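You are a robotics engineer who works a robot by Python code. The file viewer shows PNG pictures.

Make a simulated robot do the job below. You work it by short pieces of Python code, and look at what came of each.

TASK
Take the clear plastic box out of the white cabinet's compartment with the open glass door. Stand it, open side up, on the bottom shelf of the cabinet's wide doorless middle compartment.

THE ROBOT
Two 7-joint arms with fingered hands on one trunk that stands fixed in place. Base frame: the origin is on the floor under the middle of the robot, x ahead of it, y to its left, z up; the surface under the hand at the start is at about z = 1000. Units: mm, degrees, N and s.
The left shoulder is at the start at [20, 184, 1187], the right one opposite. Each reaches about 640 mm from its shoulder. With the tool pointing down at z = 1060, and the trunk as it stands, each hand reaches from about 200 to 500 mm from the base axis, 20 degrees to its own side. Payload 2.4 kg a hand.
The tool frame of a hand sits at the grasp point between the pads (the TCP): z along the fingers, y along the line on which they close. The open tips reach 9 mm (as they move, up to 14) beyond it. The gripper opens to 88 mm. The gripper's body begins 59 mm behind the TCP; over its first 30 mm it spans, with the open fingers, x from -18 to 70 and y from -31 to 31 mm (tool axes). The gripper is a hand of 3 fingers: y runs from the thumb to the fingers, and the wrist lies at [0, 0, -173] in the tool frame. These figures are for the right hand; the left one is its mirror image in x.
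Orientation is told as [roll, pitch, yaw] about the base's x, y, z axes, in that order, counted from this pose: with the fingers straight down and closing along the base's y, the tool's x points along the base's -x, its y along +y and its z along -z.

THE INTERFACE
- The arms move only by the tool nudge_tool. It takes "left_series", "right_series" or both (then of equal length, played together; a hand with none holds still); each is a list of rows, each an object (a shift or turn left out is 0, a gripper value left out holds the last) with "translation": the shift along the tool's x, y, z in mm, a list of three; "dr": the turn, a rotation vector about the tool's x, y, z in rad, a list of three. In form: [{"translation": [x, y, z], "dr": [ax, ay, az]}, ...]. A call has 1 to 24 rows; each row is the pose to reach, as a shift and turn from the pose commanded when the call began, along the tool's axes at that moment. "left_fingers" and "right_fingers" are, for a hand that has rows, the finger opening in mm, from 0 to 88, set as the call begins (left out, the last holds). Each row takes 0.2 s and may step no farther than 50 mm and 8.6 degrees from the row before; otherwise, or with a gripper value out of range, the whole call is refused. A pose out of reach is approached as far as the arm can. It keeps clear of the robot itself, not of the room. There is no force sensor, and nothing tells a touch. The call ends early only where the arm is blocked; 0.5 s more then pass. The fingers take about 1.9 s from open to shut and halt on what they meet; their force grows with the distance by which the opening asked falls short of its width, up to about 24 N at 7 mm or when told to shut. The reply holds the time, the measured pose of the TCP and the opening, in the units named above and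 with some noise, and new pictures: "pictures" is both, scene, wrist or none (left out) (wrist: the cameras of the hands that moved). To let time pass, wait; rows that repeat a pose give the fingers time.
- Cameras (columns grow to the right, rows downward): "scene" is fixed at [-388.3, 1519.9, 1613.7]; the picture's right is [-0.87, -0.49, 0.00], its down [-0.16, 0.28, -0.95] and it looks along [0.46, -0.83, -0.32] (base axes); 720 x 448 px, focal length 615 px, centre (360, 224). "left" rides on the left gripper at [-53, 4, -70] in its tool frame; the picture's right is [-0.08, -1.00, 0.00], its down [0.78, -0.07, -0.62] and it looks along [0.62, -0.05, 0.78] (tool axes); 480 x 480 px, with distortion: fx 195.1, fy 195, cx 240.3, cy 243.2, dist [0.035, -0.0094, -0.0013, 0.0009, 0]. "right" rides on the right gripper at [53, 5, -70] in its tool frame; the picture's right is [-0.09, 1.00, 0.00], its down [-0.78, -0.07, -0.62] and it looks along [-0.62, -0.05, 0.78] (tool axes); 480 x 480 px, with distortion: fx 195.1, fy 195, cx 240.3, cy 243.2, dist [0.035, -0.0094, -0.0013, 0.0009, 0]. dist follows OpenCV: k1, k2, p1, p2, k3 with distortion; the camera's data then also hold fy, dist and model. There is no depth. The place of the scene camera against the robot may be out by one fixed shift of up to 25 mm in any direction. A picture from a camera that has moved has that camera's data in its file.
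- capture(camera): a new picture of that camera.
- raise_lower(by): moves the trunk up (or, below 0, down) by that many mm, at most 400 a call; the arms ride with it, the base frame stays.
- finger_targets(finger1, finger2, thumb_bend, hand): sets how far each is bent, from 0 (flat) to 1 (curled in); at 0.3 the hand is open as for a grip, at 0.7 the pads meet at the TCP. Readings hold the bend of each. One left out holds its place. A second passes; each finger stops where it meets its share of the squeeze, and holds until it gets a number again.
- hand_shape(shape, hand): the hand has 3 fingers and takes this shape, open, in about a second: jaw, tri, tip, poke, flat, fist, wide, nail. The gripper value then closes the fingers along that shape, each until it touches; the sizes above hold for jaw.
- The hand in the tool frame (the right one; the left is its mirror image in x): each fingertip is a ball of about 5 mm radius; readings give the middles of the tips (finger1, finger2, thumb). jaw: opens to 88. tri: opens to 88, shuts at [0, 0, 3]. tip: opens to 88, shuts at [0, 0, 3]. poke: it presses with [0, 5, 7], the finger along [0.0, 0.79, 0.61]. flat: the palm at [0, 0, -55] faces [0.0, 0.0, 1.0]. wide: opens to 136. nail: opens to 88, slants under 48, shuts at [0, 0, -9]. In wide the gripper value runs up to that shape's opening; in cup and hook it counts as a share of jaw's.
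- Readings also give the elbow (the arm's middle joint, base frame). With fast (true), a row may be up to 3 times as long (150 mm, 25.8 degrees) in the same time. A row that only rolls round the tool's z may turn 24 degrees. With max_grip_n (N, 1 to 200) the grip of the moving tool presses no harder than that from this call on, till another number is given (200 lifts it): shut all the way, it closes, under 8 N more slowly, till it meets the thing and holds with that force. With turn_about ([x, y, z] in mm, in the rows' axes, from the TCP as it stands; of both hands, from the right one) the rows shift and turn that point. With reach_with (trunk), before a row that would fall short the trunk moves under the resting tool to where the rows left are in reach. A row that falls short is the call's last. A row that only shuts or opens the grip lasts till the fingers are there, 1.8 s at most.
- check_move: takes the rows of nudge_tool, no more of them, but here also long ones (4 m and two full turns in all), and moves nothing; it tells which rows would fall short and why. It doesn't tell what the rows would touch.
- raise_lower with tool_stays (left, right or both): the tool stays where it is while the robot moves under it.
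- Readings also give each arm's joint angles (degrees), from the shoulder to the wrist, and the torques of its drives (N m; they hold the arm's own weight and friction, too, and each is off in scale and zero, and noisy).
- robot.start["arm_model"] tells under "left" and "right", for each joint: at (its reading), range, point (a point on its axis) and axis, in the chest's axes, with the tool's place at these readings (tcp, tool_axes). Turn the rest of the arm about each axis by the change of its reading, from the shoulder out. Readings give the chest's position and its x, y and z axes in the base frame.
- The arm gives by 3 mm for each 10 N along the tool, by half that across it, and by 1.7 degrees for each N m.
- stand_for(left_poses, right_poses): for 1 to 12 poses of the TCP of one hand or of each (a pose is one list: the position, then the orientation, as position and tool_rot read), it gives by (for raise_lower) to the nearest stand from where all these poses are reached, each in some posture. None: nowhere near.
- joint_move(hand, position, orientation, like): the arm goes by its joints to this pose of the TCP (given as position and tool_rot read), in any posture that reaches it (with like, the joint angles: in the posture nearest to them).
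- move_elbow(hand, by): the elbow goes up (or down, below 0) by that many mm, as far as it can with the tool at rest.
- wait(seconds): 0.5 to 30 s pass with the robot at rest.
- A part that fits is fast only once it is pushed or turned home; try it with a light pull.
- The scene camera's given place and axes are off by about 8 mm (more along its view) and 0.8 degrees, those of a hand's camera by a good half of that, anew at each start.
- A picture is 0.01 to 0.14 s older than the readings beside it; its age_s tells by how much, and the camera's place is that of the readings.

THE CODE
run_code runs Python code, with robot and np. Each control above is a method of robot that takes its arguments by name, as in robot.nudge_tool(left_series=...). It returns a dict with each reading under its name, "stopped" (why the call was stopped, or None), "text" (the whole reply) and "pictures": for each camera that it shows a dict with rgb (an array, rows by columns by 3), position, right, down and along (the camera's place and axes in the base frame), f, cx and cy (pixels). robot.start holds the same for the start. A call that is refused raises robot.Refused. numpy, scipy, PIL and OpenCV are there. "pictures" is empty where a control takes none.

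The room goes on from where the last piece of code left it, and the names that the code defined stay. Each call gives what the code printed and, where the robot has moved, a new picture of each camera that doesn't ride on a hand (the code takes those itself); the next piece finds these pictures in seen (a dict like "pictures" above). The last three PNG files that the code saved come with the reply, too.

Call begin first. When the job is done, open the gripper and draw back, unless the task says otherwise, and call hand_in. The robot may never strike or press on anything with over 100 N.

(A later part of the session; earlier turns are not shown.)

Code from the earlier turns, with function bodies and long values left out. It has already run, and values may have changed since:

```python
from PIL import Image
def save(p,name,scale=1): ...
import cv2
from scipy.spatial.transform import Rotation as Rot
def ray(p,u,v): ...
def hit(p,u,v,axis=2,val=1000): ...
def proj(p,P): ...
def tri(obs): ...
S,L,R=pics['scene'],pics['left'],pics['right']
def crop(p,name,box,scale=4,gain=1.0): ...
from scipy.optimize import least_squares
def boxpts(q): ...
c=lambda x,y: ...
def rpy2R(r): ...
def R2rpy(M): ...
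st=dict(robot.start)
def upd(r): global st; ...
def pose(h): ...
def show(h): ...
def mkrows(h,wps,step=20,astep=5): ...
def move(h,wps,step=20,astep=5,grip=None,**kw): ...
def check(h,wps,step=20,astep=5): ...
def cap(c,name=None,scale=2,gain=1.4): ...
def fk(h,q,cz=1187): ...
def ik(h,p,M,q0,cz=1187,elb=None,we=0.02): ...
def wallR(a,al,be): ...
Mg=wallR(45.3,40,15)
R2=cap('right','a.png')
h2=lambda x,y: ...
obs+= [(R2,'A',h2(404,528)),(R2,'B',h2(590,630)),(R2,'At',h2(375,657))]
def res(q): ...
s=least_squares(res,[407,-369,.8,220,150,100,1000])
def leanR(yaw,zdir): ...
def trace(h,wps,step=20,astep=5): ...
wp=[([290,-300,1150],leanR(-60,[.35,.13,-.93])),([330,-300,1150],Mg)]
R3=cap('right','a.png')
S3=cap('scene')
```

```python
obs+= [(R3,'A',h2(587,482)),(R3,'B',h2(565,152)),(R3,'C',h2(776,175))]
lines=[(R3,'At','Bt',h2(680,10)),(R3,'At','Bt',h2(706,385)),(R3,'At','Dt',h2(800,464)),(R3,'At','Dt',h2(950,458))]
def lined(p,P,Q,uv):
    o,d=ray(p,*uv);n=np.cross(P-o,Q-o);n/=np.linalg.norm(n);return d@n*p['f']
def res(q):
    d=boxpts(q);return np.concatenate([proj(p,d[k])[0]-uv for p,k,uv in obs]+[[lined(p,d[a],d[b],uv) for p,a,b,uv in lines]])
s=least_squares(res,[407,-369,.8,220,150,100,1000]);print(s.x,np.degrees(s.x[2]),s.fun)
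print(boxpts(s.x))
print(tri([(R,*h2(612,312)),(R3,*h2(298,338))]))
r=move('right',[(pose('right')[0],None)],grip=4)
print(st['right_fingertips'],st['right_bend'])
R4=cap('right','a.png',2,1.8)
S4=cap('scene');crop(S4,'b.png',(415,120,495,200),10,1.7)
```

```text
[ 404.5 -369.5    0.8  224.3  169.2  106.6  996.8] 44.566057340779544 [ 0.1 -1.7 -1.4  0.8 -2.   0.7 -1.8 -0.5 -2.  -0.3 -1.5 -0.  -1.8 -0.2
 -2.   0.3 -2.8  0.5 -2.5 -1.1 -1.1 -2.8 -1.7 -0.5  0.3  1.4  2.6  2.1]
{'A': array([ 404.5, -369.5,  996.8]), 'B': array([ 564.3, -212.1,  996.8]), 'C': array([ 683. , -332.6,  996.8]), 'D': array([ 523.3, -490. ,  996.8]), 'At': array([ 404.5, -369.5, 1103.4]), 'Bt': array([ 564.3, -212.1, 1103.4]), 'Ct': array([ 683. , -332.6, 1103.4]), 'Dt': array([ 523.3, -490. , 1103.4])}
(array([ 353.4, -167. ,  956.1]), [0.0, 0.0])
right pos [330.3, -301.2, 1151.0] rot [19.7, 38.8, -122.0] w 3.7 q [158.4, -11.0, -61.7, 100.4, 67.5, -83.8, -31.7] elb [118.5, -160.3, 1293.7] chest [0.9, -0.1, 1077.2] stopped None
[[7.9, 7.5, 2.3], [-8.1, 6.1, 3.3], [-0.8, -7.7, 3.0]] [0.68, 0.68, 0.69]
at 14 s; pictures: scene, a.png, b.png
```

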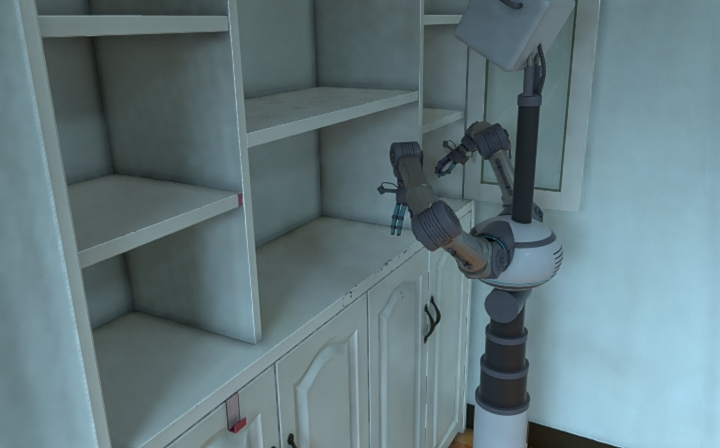

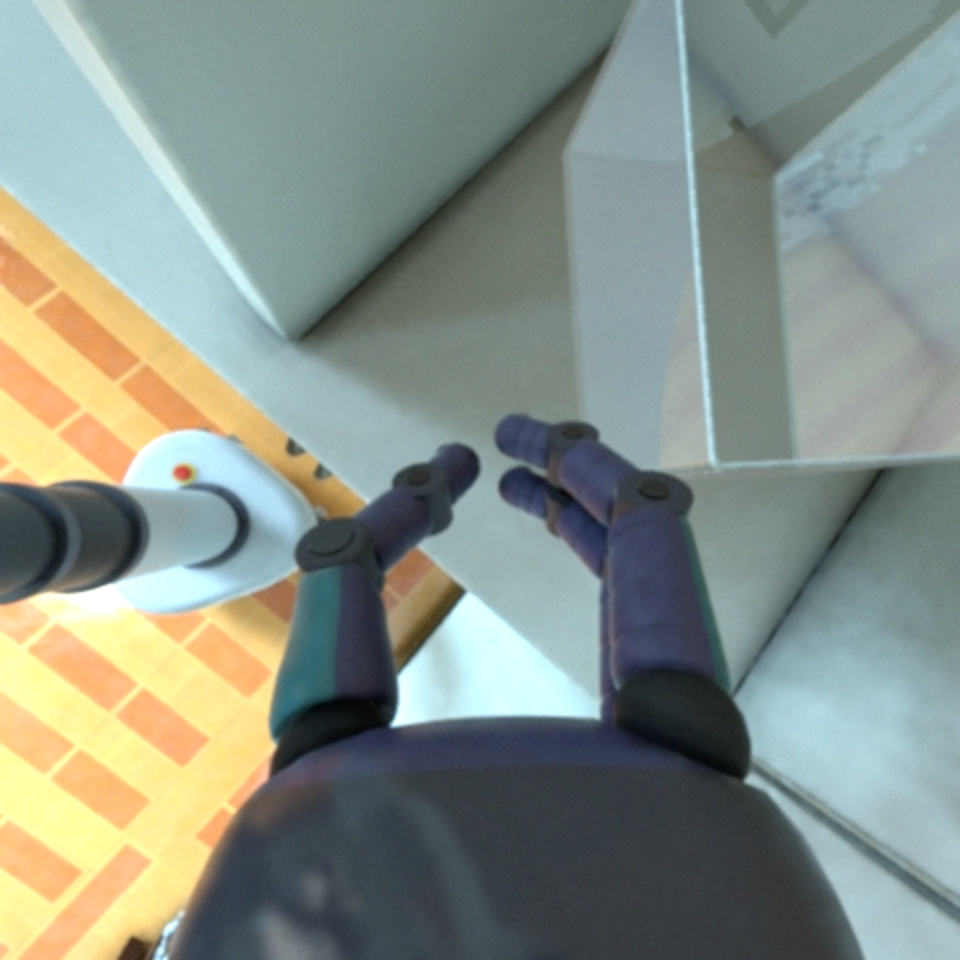

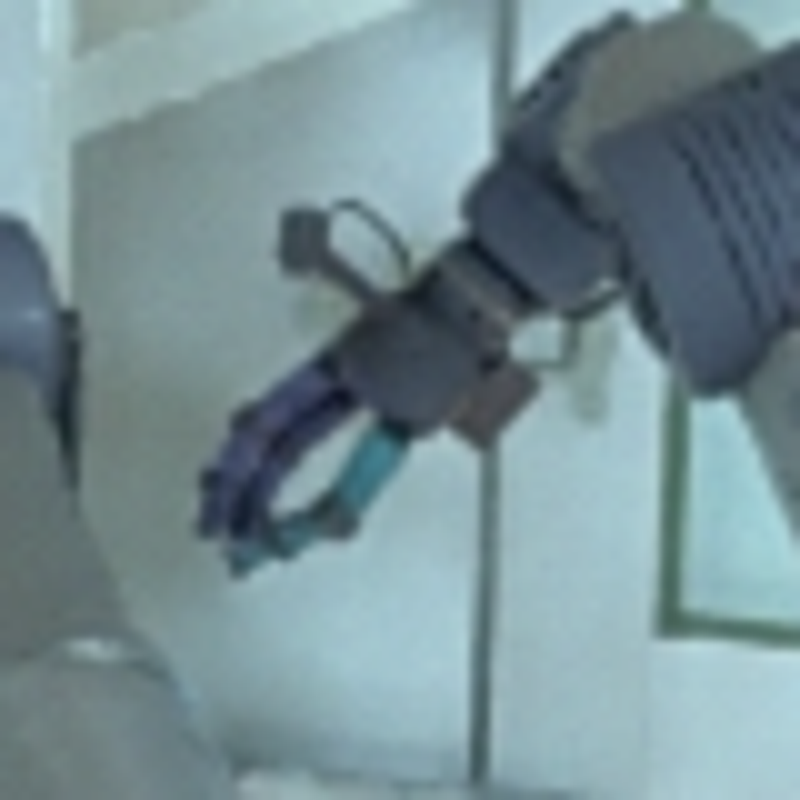

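```python
def intool(p,h):
    P,M=pose(h);q=dict(p);q['position']=M.T@(p['position']-P)
    for k in('right','down','along'): q[k]=M.T@p[k]
    return q
T4=intool(R4,'right')
for n,(u,v),x in [('f tip',(517,436),8),('f dip',(572,433),14),('f pip',(654,490),15),('f in pip',(610,520),8),('f in mid',(610,600),8),('f in base',(616,700),8),('f2tip',(518,486),-8),('t tip',(458,464),0),('t pip',(330,545),7),('t in pip',(384,570),0),('t in base',(396,700),0),('palm',(500,717),12)]:
    print(n,hit(T4,*h2(u,v),0,x))
def corr(p,c):
    q=dict(p);B=np.stack([p['right'],p['down'],p['along']],1)
    B2=B@Rot.from_rotvec(np.radians(c[:3])).as_matrix()
    q['right'],q['down'],q['along']=B2.T;q['position']=p['position']+B@c[3:6];return q
obs.append((R4,'At',h2(715,468)))
def res(x):
    d=boxpts(x[:7]);c=x[7:]
    return np.concatenate([proj(corr(p,c),d[k])[0]-uv for p,k,uv in obs]+[[lined(corr(p,c),d[a],d[b],uv) for p,a,b,uv in lines],c[:3]/.5*.6,c[3:]/4*.6,[(x[6]-1000)/4*.6],
      (proj(corr(T4,c),[8,7,3])[0]-h2(517,436))*.3,(proj(corr(T4,c),[-8,7,3])[0]-h2(518,486))*.3,(proj(corr(T4,c),[0,-7.7,3])[0]-h2(458,464))*.3])
s=least_squares(res,[407,-369,.8,220,150,100,1000,0,0,0,0,0,0]);print(np.round(s.x,2).tolist(),np.degrees(s.x[2]),s.fun)
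CR=s.x[7:];BOX=s.x[:7];print(boxpts(BOX))
print(hit(corr(R3,CR),*h2(298,338)),hit(corr(R,CR),*h2(612,312)))
for u,v in [(100,732),(850,708),(100,879)]: print(hit(corr(R,CR),*h2(u,v),0,341))
```

```text
f tip [8.  7.3 1.8]
f dip [14.  16.7 -8.5]
f pip [ 15.   24.7 -27.1]
f in pip [  8.   19.9 -25.4]
f in mid [  8.   16.1 -40. ]
f in base [  8.   13.6 -52. ]
f2tip [-8.   7.3  4.7]
t tip [ 0.  -6.5  4.4]
t pip [  7.  -25.3 -26.2]
t in pip [  0.  -18.  -26.1]
t in base [  0.  -12.2 -47.7]
palm [ 12.    1.6 -54.9]
[401.25, -371.59, 0.77, 224.74, 168.98, 107.08, 1000.49, -0.02, -0.66, 0.65, -0.57, 0.17, -6.11] 44.286155245846395 [ 1.2 -1.1  0.   0.5 -0.1  0.6 -0.6  0.2 -0.3 -0.5  0.6 -0.1 -0.3 -0.1
 -0.1 -0.1 -0.8  0.5  0.1  0.9  0.4 -0.   0.1  0.2 -0.8 -0.1 -0.2 -0.3
  0.5  0.9 -0.  -0.8  0.8 -0.1  0.  -0.9  0.1  0.4 -0.1  0.6  0.5  0.4
  0.7]
{'A': array([ 401.3, -371.6, 1000.5]), 'B': array([ 562.1, -214.7, 1000.5]), 'C': array([ 680.1, -335.6, 1000.5]), 'D': array([ 519.2, -492.6, 1000.5]), 'At': array([ 401.3, -371.6, 1107.6]), 'Bt': array([ 562.1, -214.7, 1107.6]), 'Ct': array([ 680.1, -335.6, 1107.6]), 'Dt': array([ 519.2, -492.6, 1107.6])}
[ 345.9 -180.4 1000. ] [ 340.2 -180.7 1000. ]
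[ 341.  -376.8 1293.6]
[ 341.  -205.8 1294.8]
[ 341.  -355.9 1319.4]
at 14 s; pictures: none, as the robot has not moved
```

```python
d=boxpts(BOX);mid=(d['A']+d['B'])/2;A0=np.degrees(BOX[2]);print(mid,A0)
M50=wallR(A0,50,16)
wp=[([350,-298,1130],M50),([430,-296,1130],M50)]
trace('right',wp,20,4)
move('right',wp,15,4,grip=50)
R5=cap('right','a.png',2,1.6)
S5=cap('scene');crop(S5,'b.png',(390,80,550,240),5,1.6)
```

```text
[ 481.7 -293.1 1000.5] 44.286155245846395
tcp [ 336.9 -300.1 1144. ] wrist [ 228.8 -361.  1264.6] cam [ 316.7 -281.5 1242.9]
tcp [ 343.4 -299.1 1137. ] wrist [ 231.1 -364.9 1250.9] cam [ 319.  -284.1 1235.5]
tcp [ 350. -298. 1130.] wrist [ 233.7 -368.6 1236.9] cam [ 321.5 -286.6 1227.9]
tcp [ 366.  -297.6 1130. ] wrist [ 249.7 -368.2 1236.9] cam [ 337.5 -286.2 1227.9]
tcp [ 382.  -297.2 1130. ] wrist [ 265.7 -367.8 1236.9] cam [ 353.5 -285.8 1227.9]
tcp [ 398.  -296.8 1130. ] wrist [ 281.7 -367.4 1236.9] cam [ 369.5 -285.4 1227.9]
tcp [ 414.  -296.4 1130. ] wrist [ 297.7 -367.  1236.9] cam [ 385.5 -285.  1227.9]
tcp [ 430. -296. 1130.] wrist [ 313.7 -366.6 1236.9] cam [ 401.5 -284.6 1227.9]
right pos [427.4, -296.8, 1127.7] rot [23.4, 47.2, -118.4] w 50.2 q [144.9, -1.9, -52.6, 82.8, 81.7, -77.9, -27.1] elb [171.1, -198.4, 1264.4] chest [0.9, -0.2, 1077.2] stopped None
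at 17 s; pictures: scene, a.png, b.png
```

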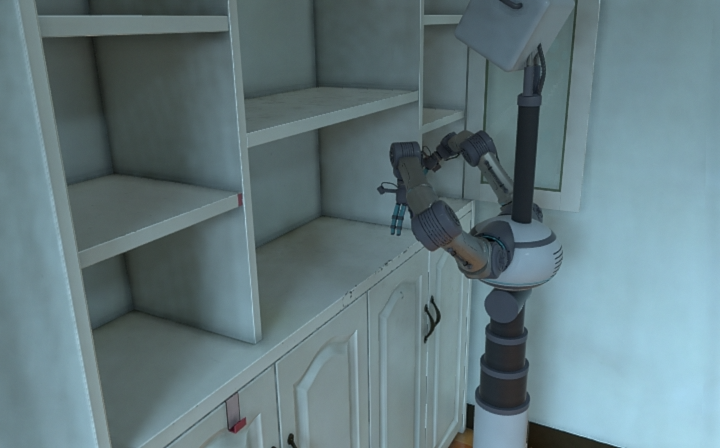

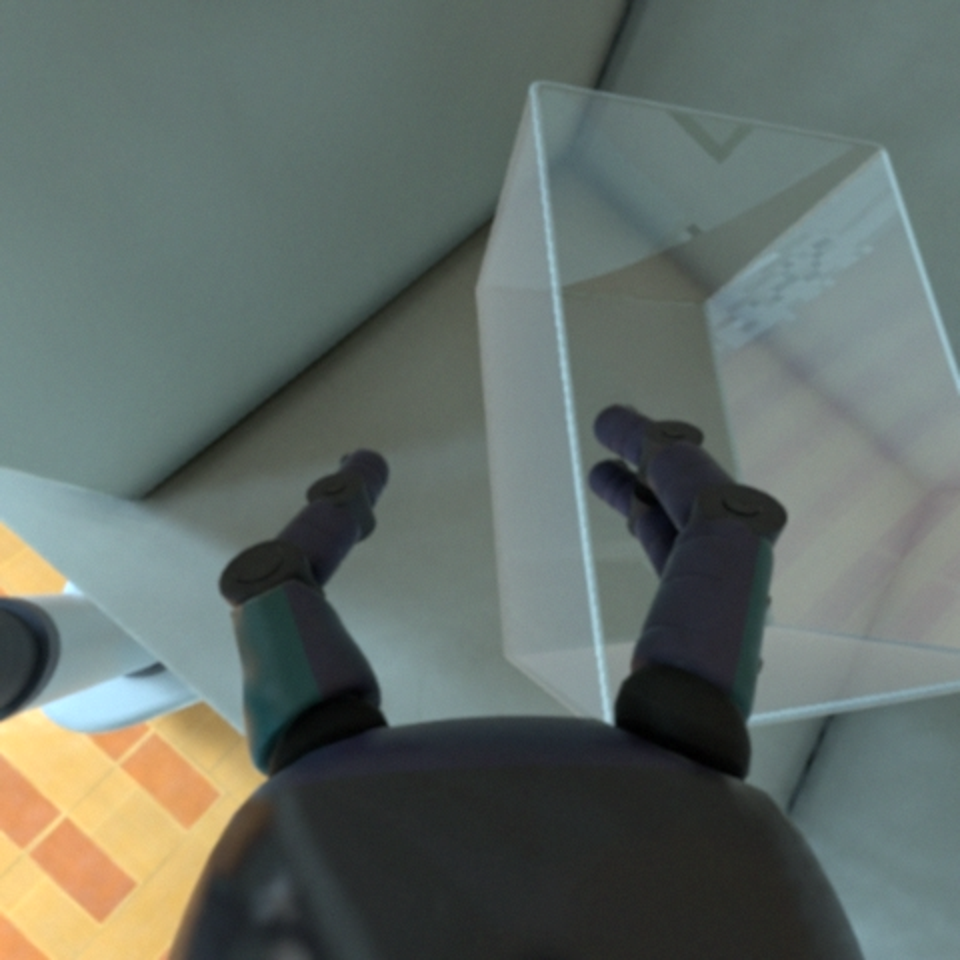

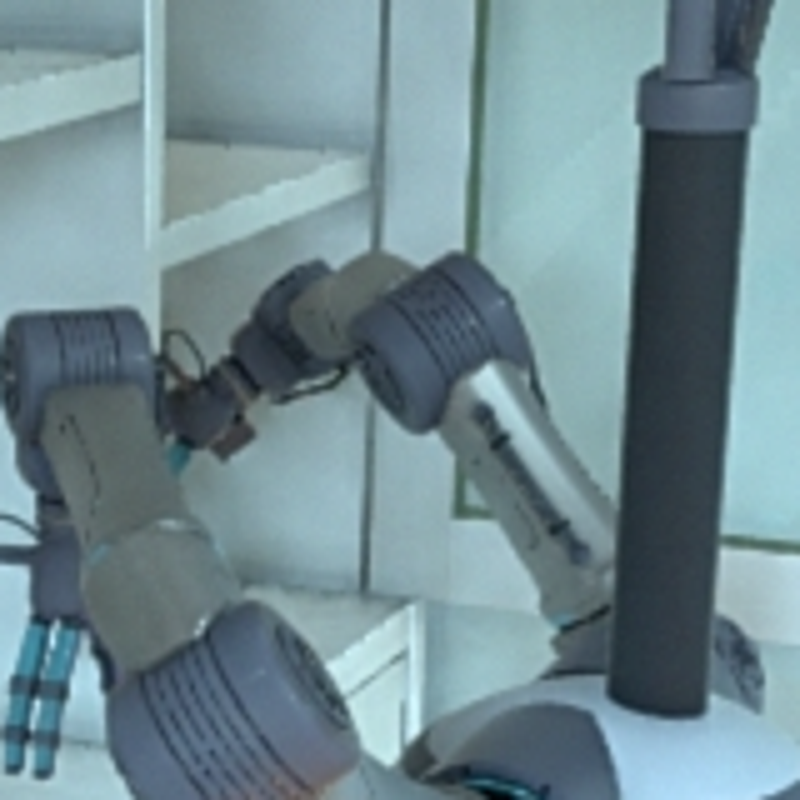

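```python
upd(robot.wait(seconds=0.5));show('right')
obs+=[(R5,'A',h2(504,657)),(R5,'B',h2(476,287)),(R5,'Bt',h2(533,83)),(R5,'Ct',h2(886,147)),(R5,'C',h2(707,303))]
lines+=[(R5,'At','Bt',h2(606,700)),(R5,'At','Bt',h2(567,390)),(R5,'At','Dt',h2(800,716)),(R5,'At','Dt',h2(950,691))]
s=least_squares(res,list(BOX)+list(CR));print(np.round(s.x,2).tolist(),np.degrees(s.x[2]),s.fun)
CR=s.x[7:];BOX=s.x[:7];d=boxpts(BOX);print(d)
cS=lambda x,y:(390+x/5-.5,80+y/5-.5)
P,M=pose('right');W=P+M@[0,0,-173]
print('wrist px',(proj(S5,W)-[390,80])*5,'cam px',(proj(S5,R5['position'])-[390,80])*5,'elbow',(proj(S5,st['right_elbow'])-[390,80])*5)
for n,uv,y in [('wrist top',(320,260),-370),('forearm top',(380,252),-320)]: print(n,hit(S5,*cS(*uv),1,y))
for n,uv,y in [('shelf bot R',(370,188),-540),('shelf top R',(370,158),-540),('counter corner',(415,600),-535),('door bottom',(365,592),-540),('shelf bot L',(162,268),-180)]: print(n,hit(S5,*cS(*uv),1,y))
```

```text
right pos [427.1, -296.8, 1127.8] rot [23.5, 47.3, -118.2] w 50.2 q [145.0, -1.9, -52.6, 83.0, 81.7, -77.8, -27.2] elb [171.1, -198.4, 1264.4] chest [0.9, -0.1, 1077.2] stopped None
[400.91, -370.14, 0.79, 223.11, 168.85, 107.16, 1004.09, -0.09, -0.39, -0.29, -0.96, 0.5, -8.47] 45.36772864310543 [ 1.8 -1.4  0.5  0.2  0.3  0.4 -0.3  0.1  0.  -0.4  0.8 -0.2 -0.5  0.
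 -0.2  0.1 -1.7  1.1 -0.7  0.5 -0.5 -0.7 -0.5 -0.2 -0.9 -0.2  1.   0.7
  0.8  0.   0.2  0.1  0.5  0.6 -0.   0.3 -0.2 -0.2  0.6  1.2  0.4 -0.1
  0.2  0.4 -0.1 -0.5 -0.4 -0.1  0.1 -1.3  0.6  0.3 -0.1  0.4  0.3  0.5
  0.4]
{'A': array([ 400.9, -370.1, 1004.1]), 'B': array([ 557.7, -211.4, 1004.1]), 'C': array([ 677.8, -330. , 1004.1]), 'D': array([ 521.1, -488.8, 1004.1]), 'At': array([ 400.9, -370.1, 1111.3]), 'Bt': array([ 557.7, -211.4, 1111.3]), 'Ct': array([ 677.8, -330. , 1111.3]), 'Dt': array([ 521.1, -488.8, 1111.3])}
wrist px [[333.1 302. ]] cam px [[161.2 343. ]] elbow [[458.7 322.4]]
wrist top [ 324.7 -370.  1262.9]
forearm top [ 266.3 -320.  1280.6]
shelf bot R [ 354.5 -540.  1284.9]
shelf top R [ 355.7 -540.  1305.7]
counter corner [ 302.2 -535.   993.7]
door bottom [ 341.9 -540.   992.8]
shelf bot L [ 353.4 -180.  1284.7]
at 17 s; pictures: scene
```

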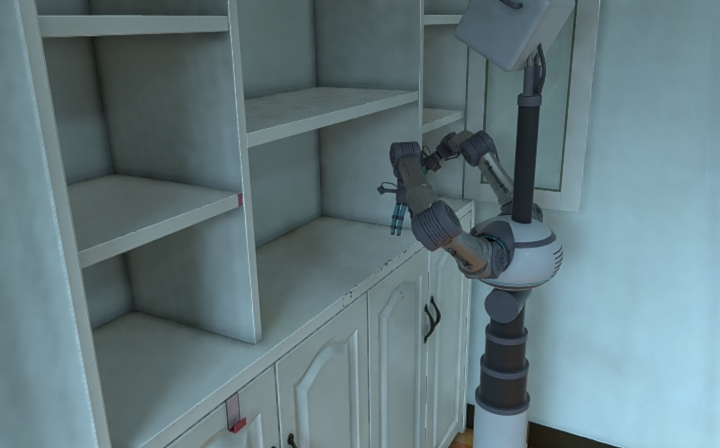

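```python
def boxdist(P,lo,hi): return np.linalg.norm(np.maximum(np.maximum(np.array(lo)-P,P-np.array(hi)),0),axis=-1)
OB=dict(shelf=([341,-540,1292],[700,-180,1318]),div=([341,-181,1000],[700,-150,2000]),wall=([-70,-560,1000],[700,-525,2000]),mshelf=([341,-150,1385],[700,650,1415]))
def armclear(pts,P,M):
    t=np.linspace(0,1,12)[:,None]
    segs=[(pts[3],pts[3],48),(pts[3],pts[4],36),(pts[4],pts[5],34),(pts[5],pts[5],40),(pts[5],P+M@[0,0,-60],32),(P+M@[58,5,-72],P+M@[55,5,-95],15)]
    return {k:int(min((boxdist(a+(b-a)*t,*v)-r).min() for a,b,r in segs)) for k,v in OB.items()}
def predict(wps,cz=None,h='right',q=None):
    q=np.array(st[h+'_joint angles']) if q is None else q;cz=st['chest position'][2] if cz is None else cz
    for p,M in wps:
        q,e,pts=ik(h,np.array(p,float),M,q,cz)
        print(np.array(p),'err %.1f'%e,'q',q.round(),'elb',pts[3].round(),'wr',pts[5].round(),armclear(pts,np.array(p,float),M))
    return q
def curclear():
    P,M,pts=fk('right',st['right_joint angles'],st['chest position'][2]);print('clear',armclear(pts,P,M))
curclear()
mid=(d['A']+d['B'])/2;A0=np.degrees(BOX[2]);mx,my=mid[:2]+[0.8,-0.8];print(mx,my,A0)
gw=[([mx,my,1128],wallR(A0,50,16)),([mx,my,1103],wallR(A0,42,16)),([mx,my,1084],wallR(A0,30,16)),([mx,my,1072],wallR(A0,20,16)),([mx,my,1067],wallR(A0,15,16))]
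for cz in (1077,1055): predict(gw,cz);print()
check('right',gw,12,3)
```

```text
clear {'shelf': 21, 'div': 98, 'wall': 118, 'mshelf': 154}
480.0863979410174 -291.5529124023799 45.36772864310543
[ 480.1 -291.6 1128. ] err 0.0 q [135.   3. -50.  63.  83. -77. -17.] elb [ 199. -217. 1235.] wr [ 365. -364. 1235.] {'shelf': 17, 'div': 76, 'wall': 120, 'mshelf': 155}
[ 480.1 -291.6 1103. ] err 0.0 q [133.  -1. -52.  64.  80. -74. -16.] elb [ 207. -202. 1229.] wr [ 373. -349. 1227.] {'shelf': 25, 'div': 59, 'wall': 135, 'mshelf': 149}
[ 480.1 -291.6 1084. ] err 0.0 q [129.  -5. -57.  61.  74. -74.  -8.] elb [ 217. -185. 1216.] wr [ 390. -324. 1228.] {'shelf': 23, 'div': 36, 'wall': 160, 'mshelf': 142}
[ 480.1 -291.6 1072. ] err 0.0 q [125.  -7. -61.  56.  68. -75.  -0.] elb [ 225. -176. 1203.] wr [ 407. -302. 1228.] {'shelf': 23, 'div': 17, 'wall': 182, 'mshelf': 142}
[ 480.1 -291.6 1067. ] err 0.0 q [122.  -8. -63.  52.  65. -77.   4.] elb [ 230. -174. 1195.] wr [ 416. -291. 1228.] {'shelf': 24, 'div': 7, 'wall': 193, 'mshelf': 144}

[ 480.1 -291.6 1128. ] err 0.0 q [136.   4. -51.  58.  82. -79. -12.] elb [ 197. -221. 1215.] wr [ 365. -364. 1235.] {'shelf': 17, 'div': 79, 'wall': 120, 'mshelf': 167}
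[ 480.1 -291.6 1103. ] err 0.0 q [134.   0. -54.  59.  79. -77. -11.] elb [ 204. -206. 1209.] wr [ 373. -349. 1227.] {'shelf': 25, 'div': 62, 'wall': 135, 'mshelf': 161}
[ 480.1 -291.6 1084. ] err 0.0 q [130.  -4. -58.  56.  72. -77.  -4.] elb [ 214. -191. 1198.] wr [ 390. -324. 1228.] {'shelf': 23, 'div': 40, 'wall': 160, 'mshelf': 155}
[ 480.1 -291.6 1072. ] err 0.0 q [126.  -5. -62.  50.  67. -79.   3.] elb [ 223. -185. 1185.] wr [ 407. -302. 1228.] {'shelf': 23, 'div': 21, 'wall': 182, 'mshelf': 156}
[ 480.1 -291.6 1067. ] err 0.0 q [123.  -6. -64.  46.  64. -81.   7.] elb [ 228. -184. 1177.] wr [ 416. -291. 1228.] {'shelf': 24, 'div': 13, 'wall': 193, 'mshelf': 157}

every row is in reach
right fingertips at the last pose, as now bent (base frame): [[509.0, -305.0, 1075.0], [499.0, -317.0, 1071.0], [462.0, -270.0, 1056.0]]
at 17 s; pictures: scene
```

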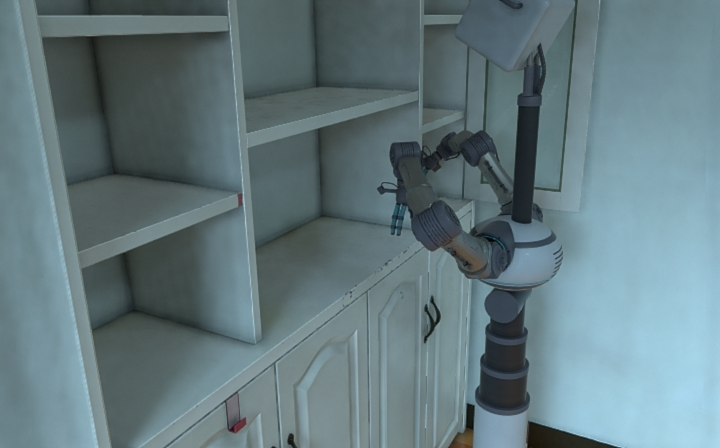

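```python
move('right',[([455,-294,1128],wallR(A0,51,16)),([mx,my,1126],wallR(A0,51,16))],10,3)
curclear()
def overlay(p,name,bx=None,scale=2,gain=1.6,c=None):
    im=np.clip(p['rgb']*gain,0,255).astype(np.uint8);im=cv2.resize(im,None,fx=scale,fy=scale,interpolation=cv2.INTER_CUBIC)
    q=corr(p,CR if c is None else c) if 'dist' in p else p
    dd=boxpts(BOX) if bx is None else bx
    for a,b in [('A','B'),('B','C'),('C','D'),('D','A'),('At','Bt'),('Bt','Ct'),('Ct','Dt'),('Dt','At'),('A','At'),('B','Bt'),('C','Ct'),('D','Dt')]:
        Ps=dd[a]+(dd[b]-dd[a])*np.linspace(0,1,12)[:,None]
        ok=(Ps-q['position'])@q['along']>0.45*np.linalg.norm(Ps-q['position'],axis=1)
        for u,v in (proj(q,Ps)[ok]+.5)*scale: cv2.circle(im,(int(u),int(v)),1,(255,0,0),-1)
    Image.fromarray(im).save(name)
R6=cap('right');overlay(R6,'a.png')
```

```text
right pos [482.1, -289.3, 1126.6] rot [24.7, 48.4, -115.7] w 50.2 q [136.1, 3.4, -48.3, 63.9, 83.0, -75.5, -18.5] elb [196.0, -216.2, 1236.5] chest [1.0, -0.2, 1077.2] stopped None
clear {'shelf': 20, 'div': 78, 'wall': 120, 'mshelf': 156}
at 19 s; pictures: scene, a.png
```

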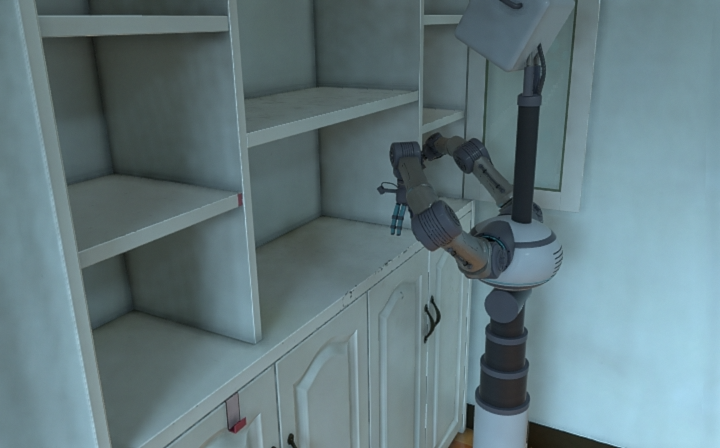

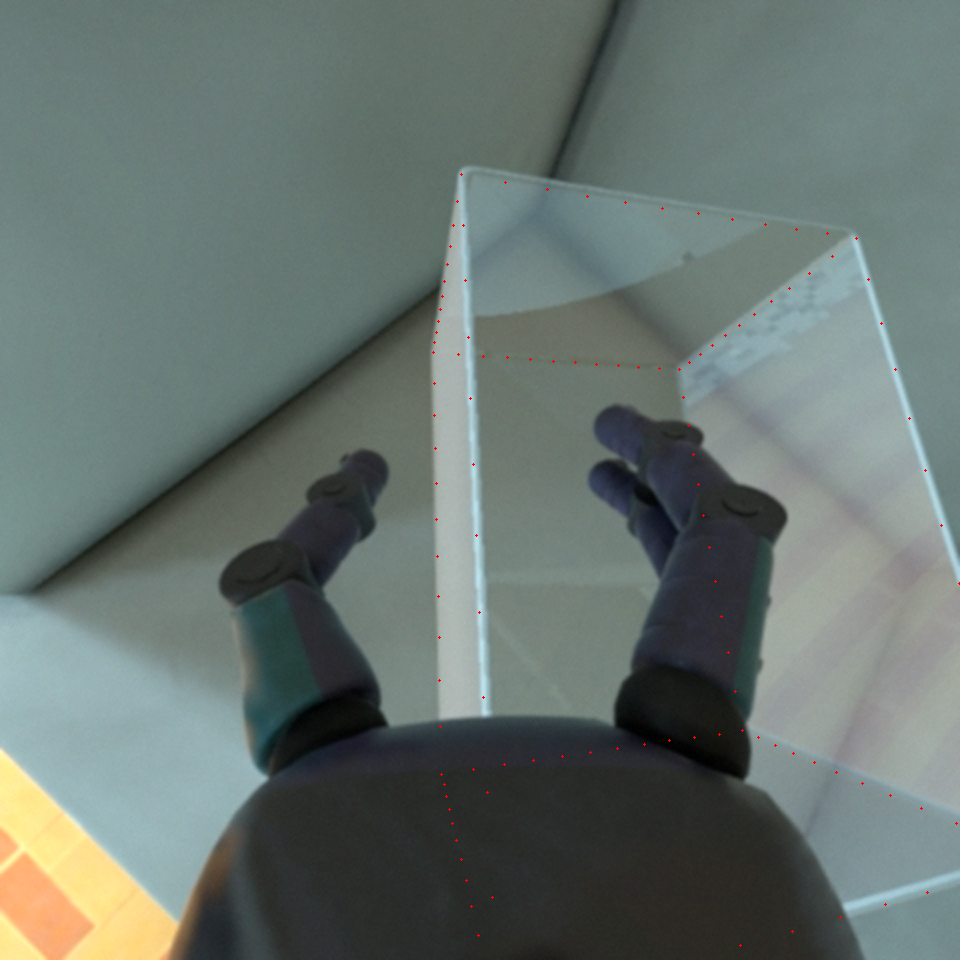

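```python
move('right',[([mx,my,1104],wallR(A0,43,16)),([mx,my,1087],wallR(A0,32,16))],7,2.5)
curclear()
R7=cap('right');overlay(R7,'a.png')
S7=cap('scene');crop(S7,'b.png',(390,80,550,240),5,1.6)
```

```text
right pos [479.6, -291.6, 1086.5] rot [18.7, 30.4, -124.6] w 50.2 q [130.3, -3.3, -53.9, 60.9, 72.7, -73.1, -8.8] elb [210.2, -192.5, 1220.3] chest [0.9, -0.1, 1077.2] stopped None
clear {'shelf': 22, 'div': 43, 'wall': 155, 'mshelf': 142}
at 21 s; pictures: scene, a.png, b.png
```

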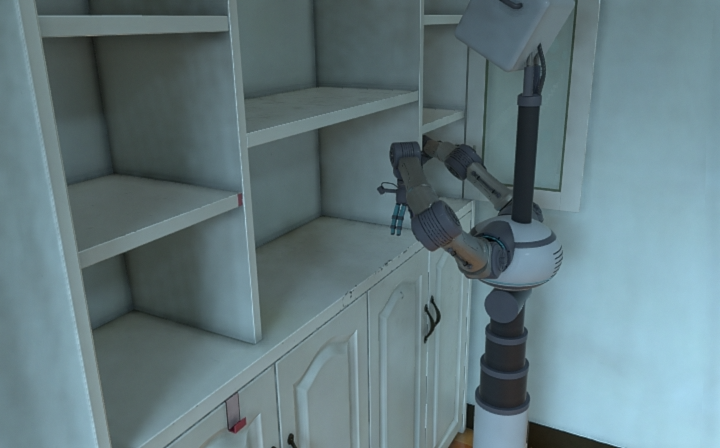

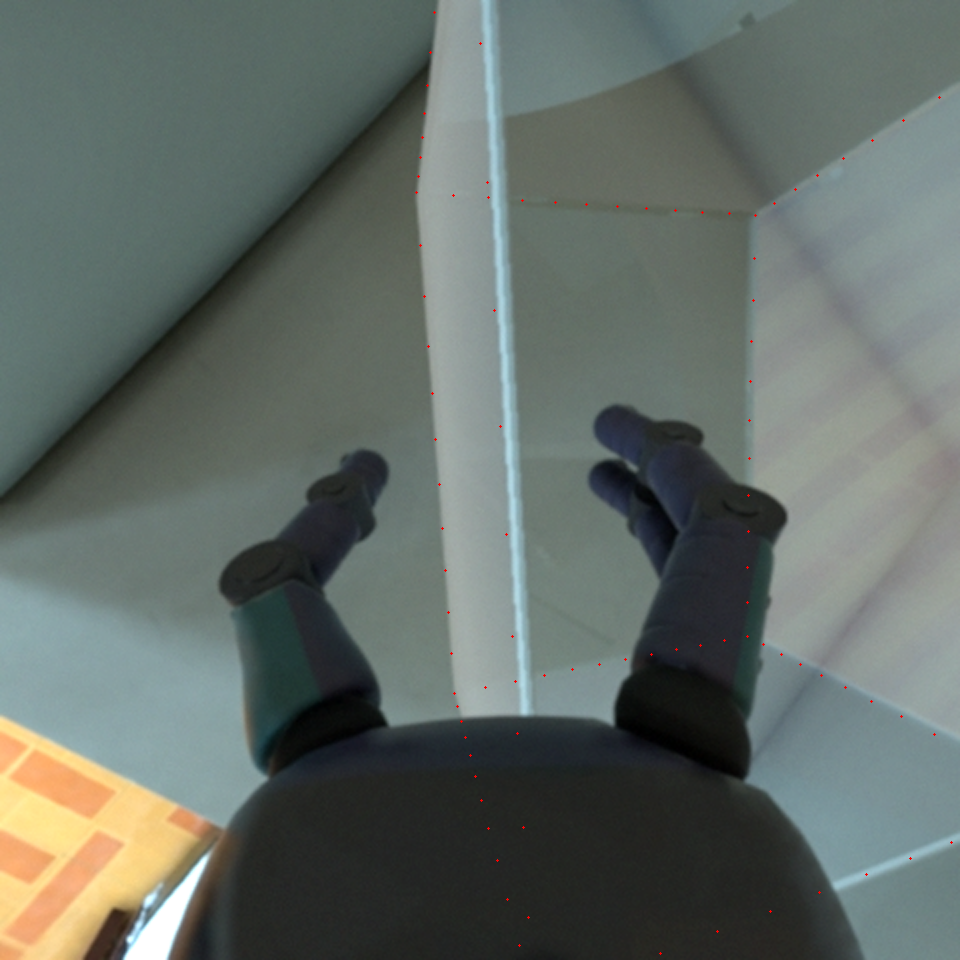

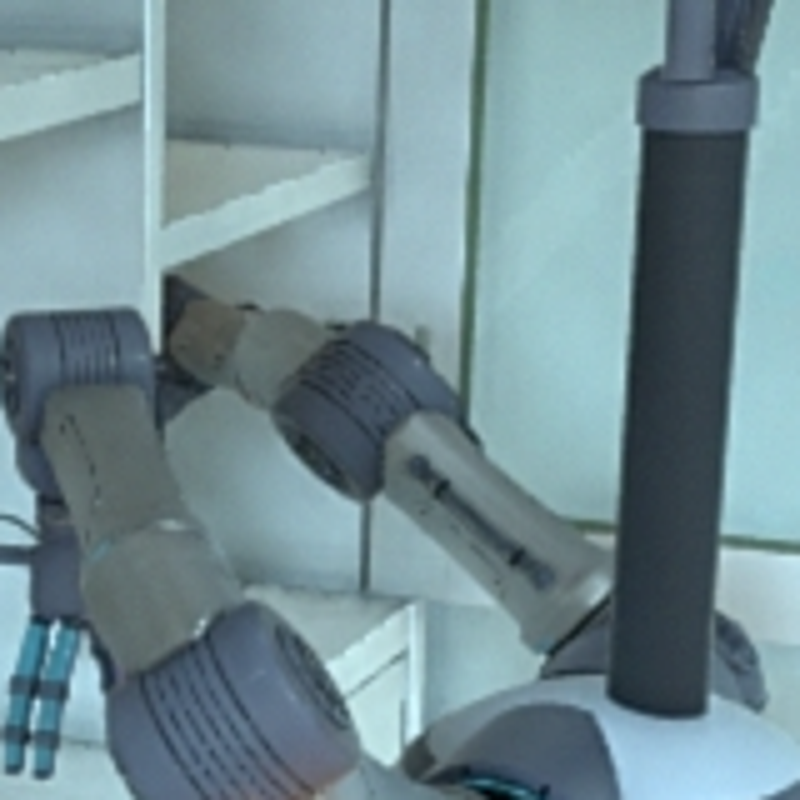

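```python
move('right',[(pose('right')[0],None)],grip=0)
upd(robot.wait(seconds=0.5));show('right');print(st['right_fingertips'],st['right_bend'],st['right_joint torques'])
R8=cap('right');overlay(R8,'a.png')
z=pose('right')[0][2]
dw=[([440,-310,z+1],wallR(55,32,16)),([380,-325,z+1],wallR(75,28,16)),([322,-330,z+1],wallR(90,22,16))]
predict(dw);check('right',dw,10,3)
```

```text
right pos [479.7, -291.6, 1086.1] rot [18.6, 30.4, -124.6] w 0.0 q [130.3, -3.3, -53.9, 60.9, 72.7, -73.1, -8.8] elb [210.2, -192.5, 1220.3] chest [1.0, -0.1, 1077.2] stopped None
right pos [479.7, -291.7, 1086.1] rot [18.6, 30.6, -124.7] w 0.0 q [130.3, -3.3, -53.9, 60.9, 72.7, -73.1, -8.8] elb [210.2, -192.5, 1220.3] chest [1.0, -0.2, 1077.2] stopped None
[[8.2, 6.0, 4.3], [-9.0, 3.6, 3.3], [0.5, -4.3, 1.6]] [0.7, 0.71, 0.72] [5.77, -0.68, -1.35, -2.14, 0.16, 0.18, -0.03]
[ 440.  -310.  1087.1] err 0.0 q [136.  -0. -53.  70.  70. -78. -25.] elb [ 198. -204. 1238.] wr [ 354. -362. 1228.] {'shelf': 23, 'div': 72, 'wall': 123, 'mshelf': 151}
[ 380.  -325.  1087.1] err 0.0 q [142.   4. -54.  76.  60. -87. -47.] elb [ 179. -220. 1255.] wr [ 318. -393. 1234.] {'shelf': 22, 'div': 106, 'wall': 92, 'mshelf': 168}
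[ 322.  -330.  1087.1] err 0.0 q [149.   1. -56.  87.  50. -88. -66.] elb [ 155. -212. 1275.] wr [ 278. -395. 1241.] {'shelf': 41, 'div': 113, 'wall': 90, 'mshelf': 175}
every row is in reach
right fingertips at the last pose, as now bent (base frame): [[328.0, -322.0, 1089.0], [328.0, -337.0, 1084.0], [319.0, -330.0, 1086.0]]
at 24 s; pictures: scene, a.png
```

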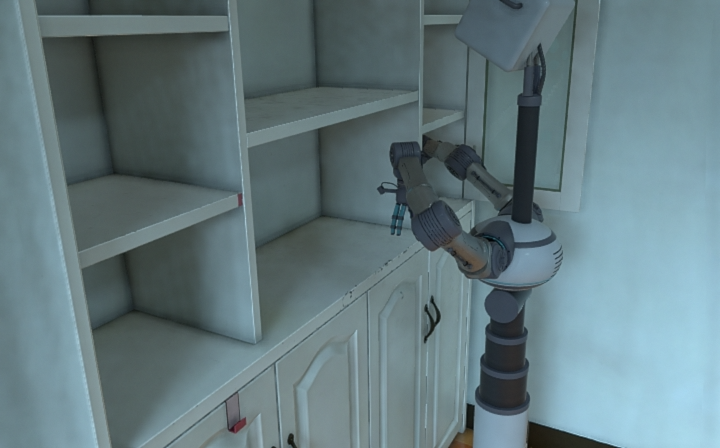

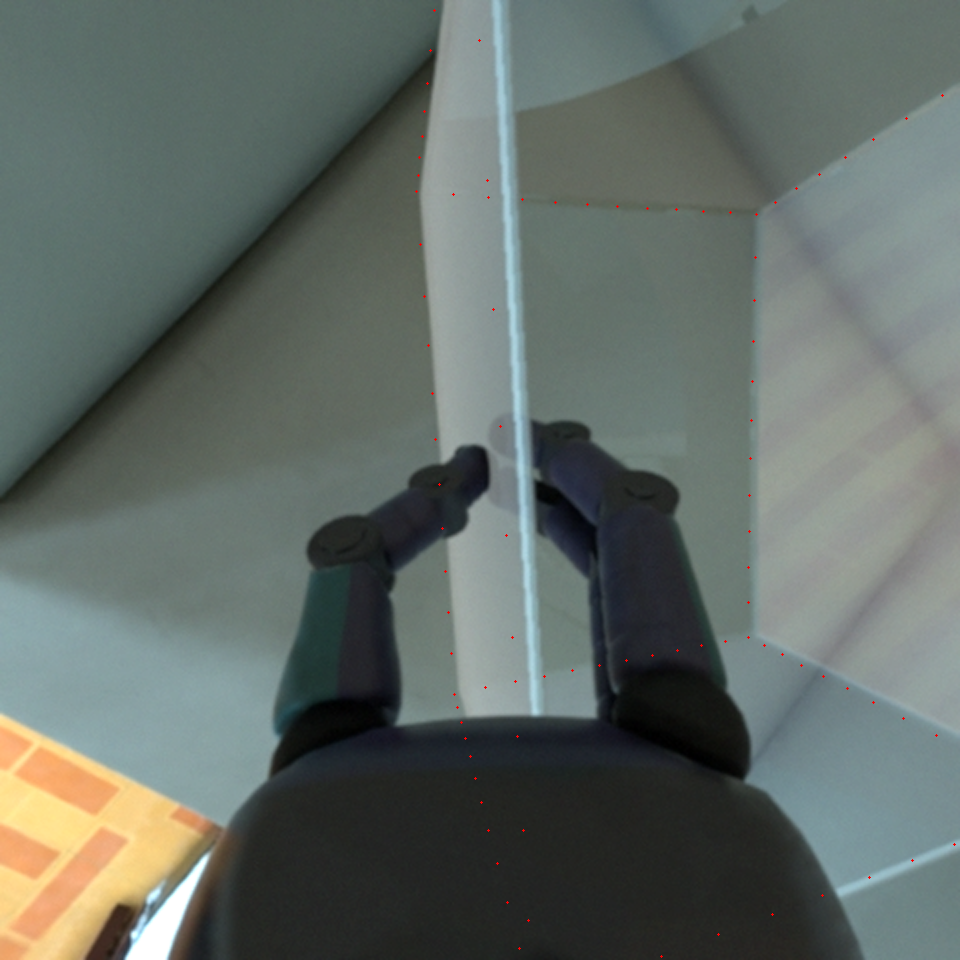

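```python
move('right',[([440,-309,z+1],wallR(55,32,16))],6,1.5)
curclear()
def held(a=None,depth=None):
    P,M=pose('right');e=np.cross([0,0,1],M[:,1]);e/=np.linalg.norm(e);a=np.arctan2(e[1],e[0]) if a is None else a
    A=P-e*BOX[3]/2;return boxpts([A[0],A[1],a,BOX[3],BOX[4],BOX[5],1003])
R9=cap('right');overlay(R9,'a.png',held())
```

```text
right pos [440.6, -311.0, 1088.9] rot [18.4, 30.5, -115.6] w 0.0 q [134.9, -0.9, -55.0, 68.8, 71.5, -79.3, -24.7] elb [201.7, -203.3, 1234.6] chest [1.0, -0.2, 1077.2] stopped None
clear {'shelf': 20, 'div': 69, 'wall': 123, 'mshelf': 150}
at 26 s; pictures: scene, a.png
```

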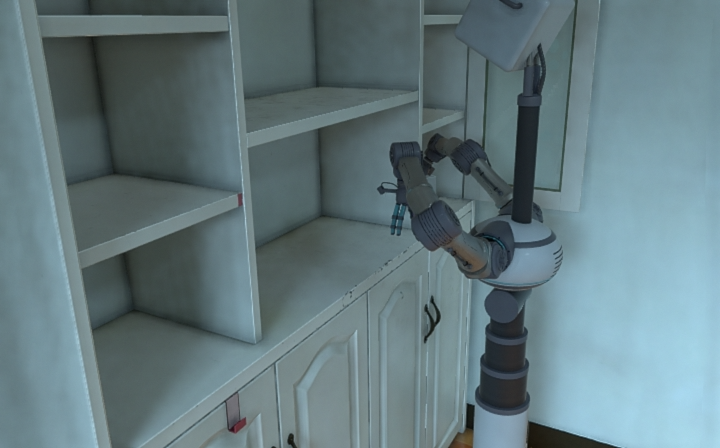

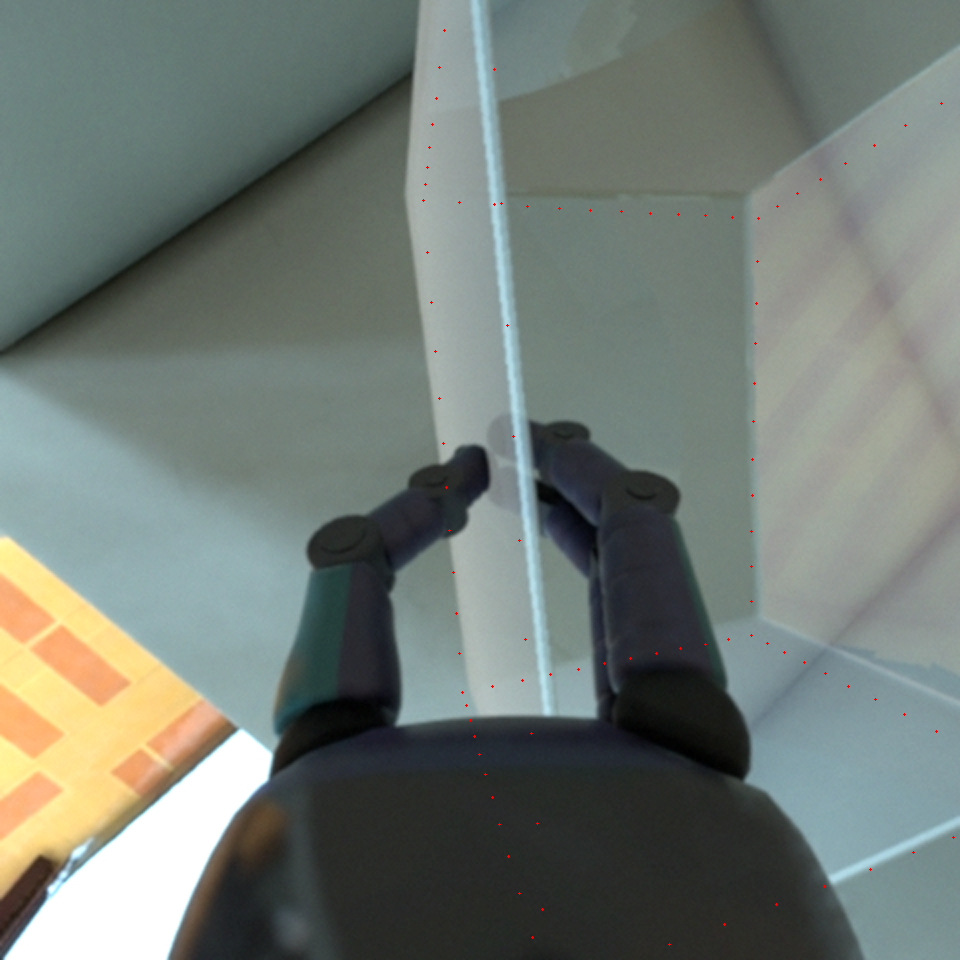

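```python
move('right',[([380,-325,z+1],wallR(76,32,16)),([322,-332,z+1],wallR(90,32,16))],7,2)
curclear()
R10=cap('right');overlay(R10,'a.png',held())
S10=cap('scene');crop(S10,'b.png',(390,80,550,240),5,1.6)
```

```text
right pos [320.1, -332.1, 1087.3] rot [18.9, 30.3, -79.9] w 0.0 q [145.9, 7.5, -57.3, 80.8, 53.0, -97.1, -67.8] elb [162.7, -236.3, 1262.0] chest [-0.1, -0.8, 1075.3] stopped None
clear {'shelf': 48, 'div': 131, 'wall': 61, 'mshelf': 185}
at 31 s; pictures: scene, a.png, b.png
```

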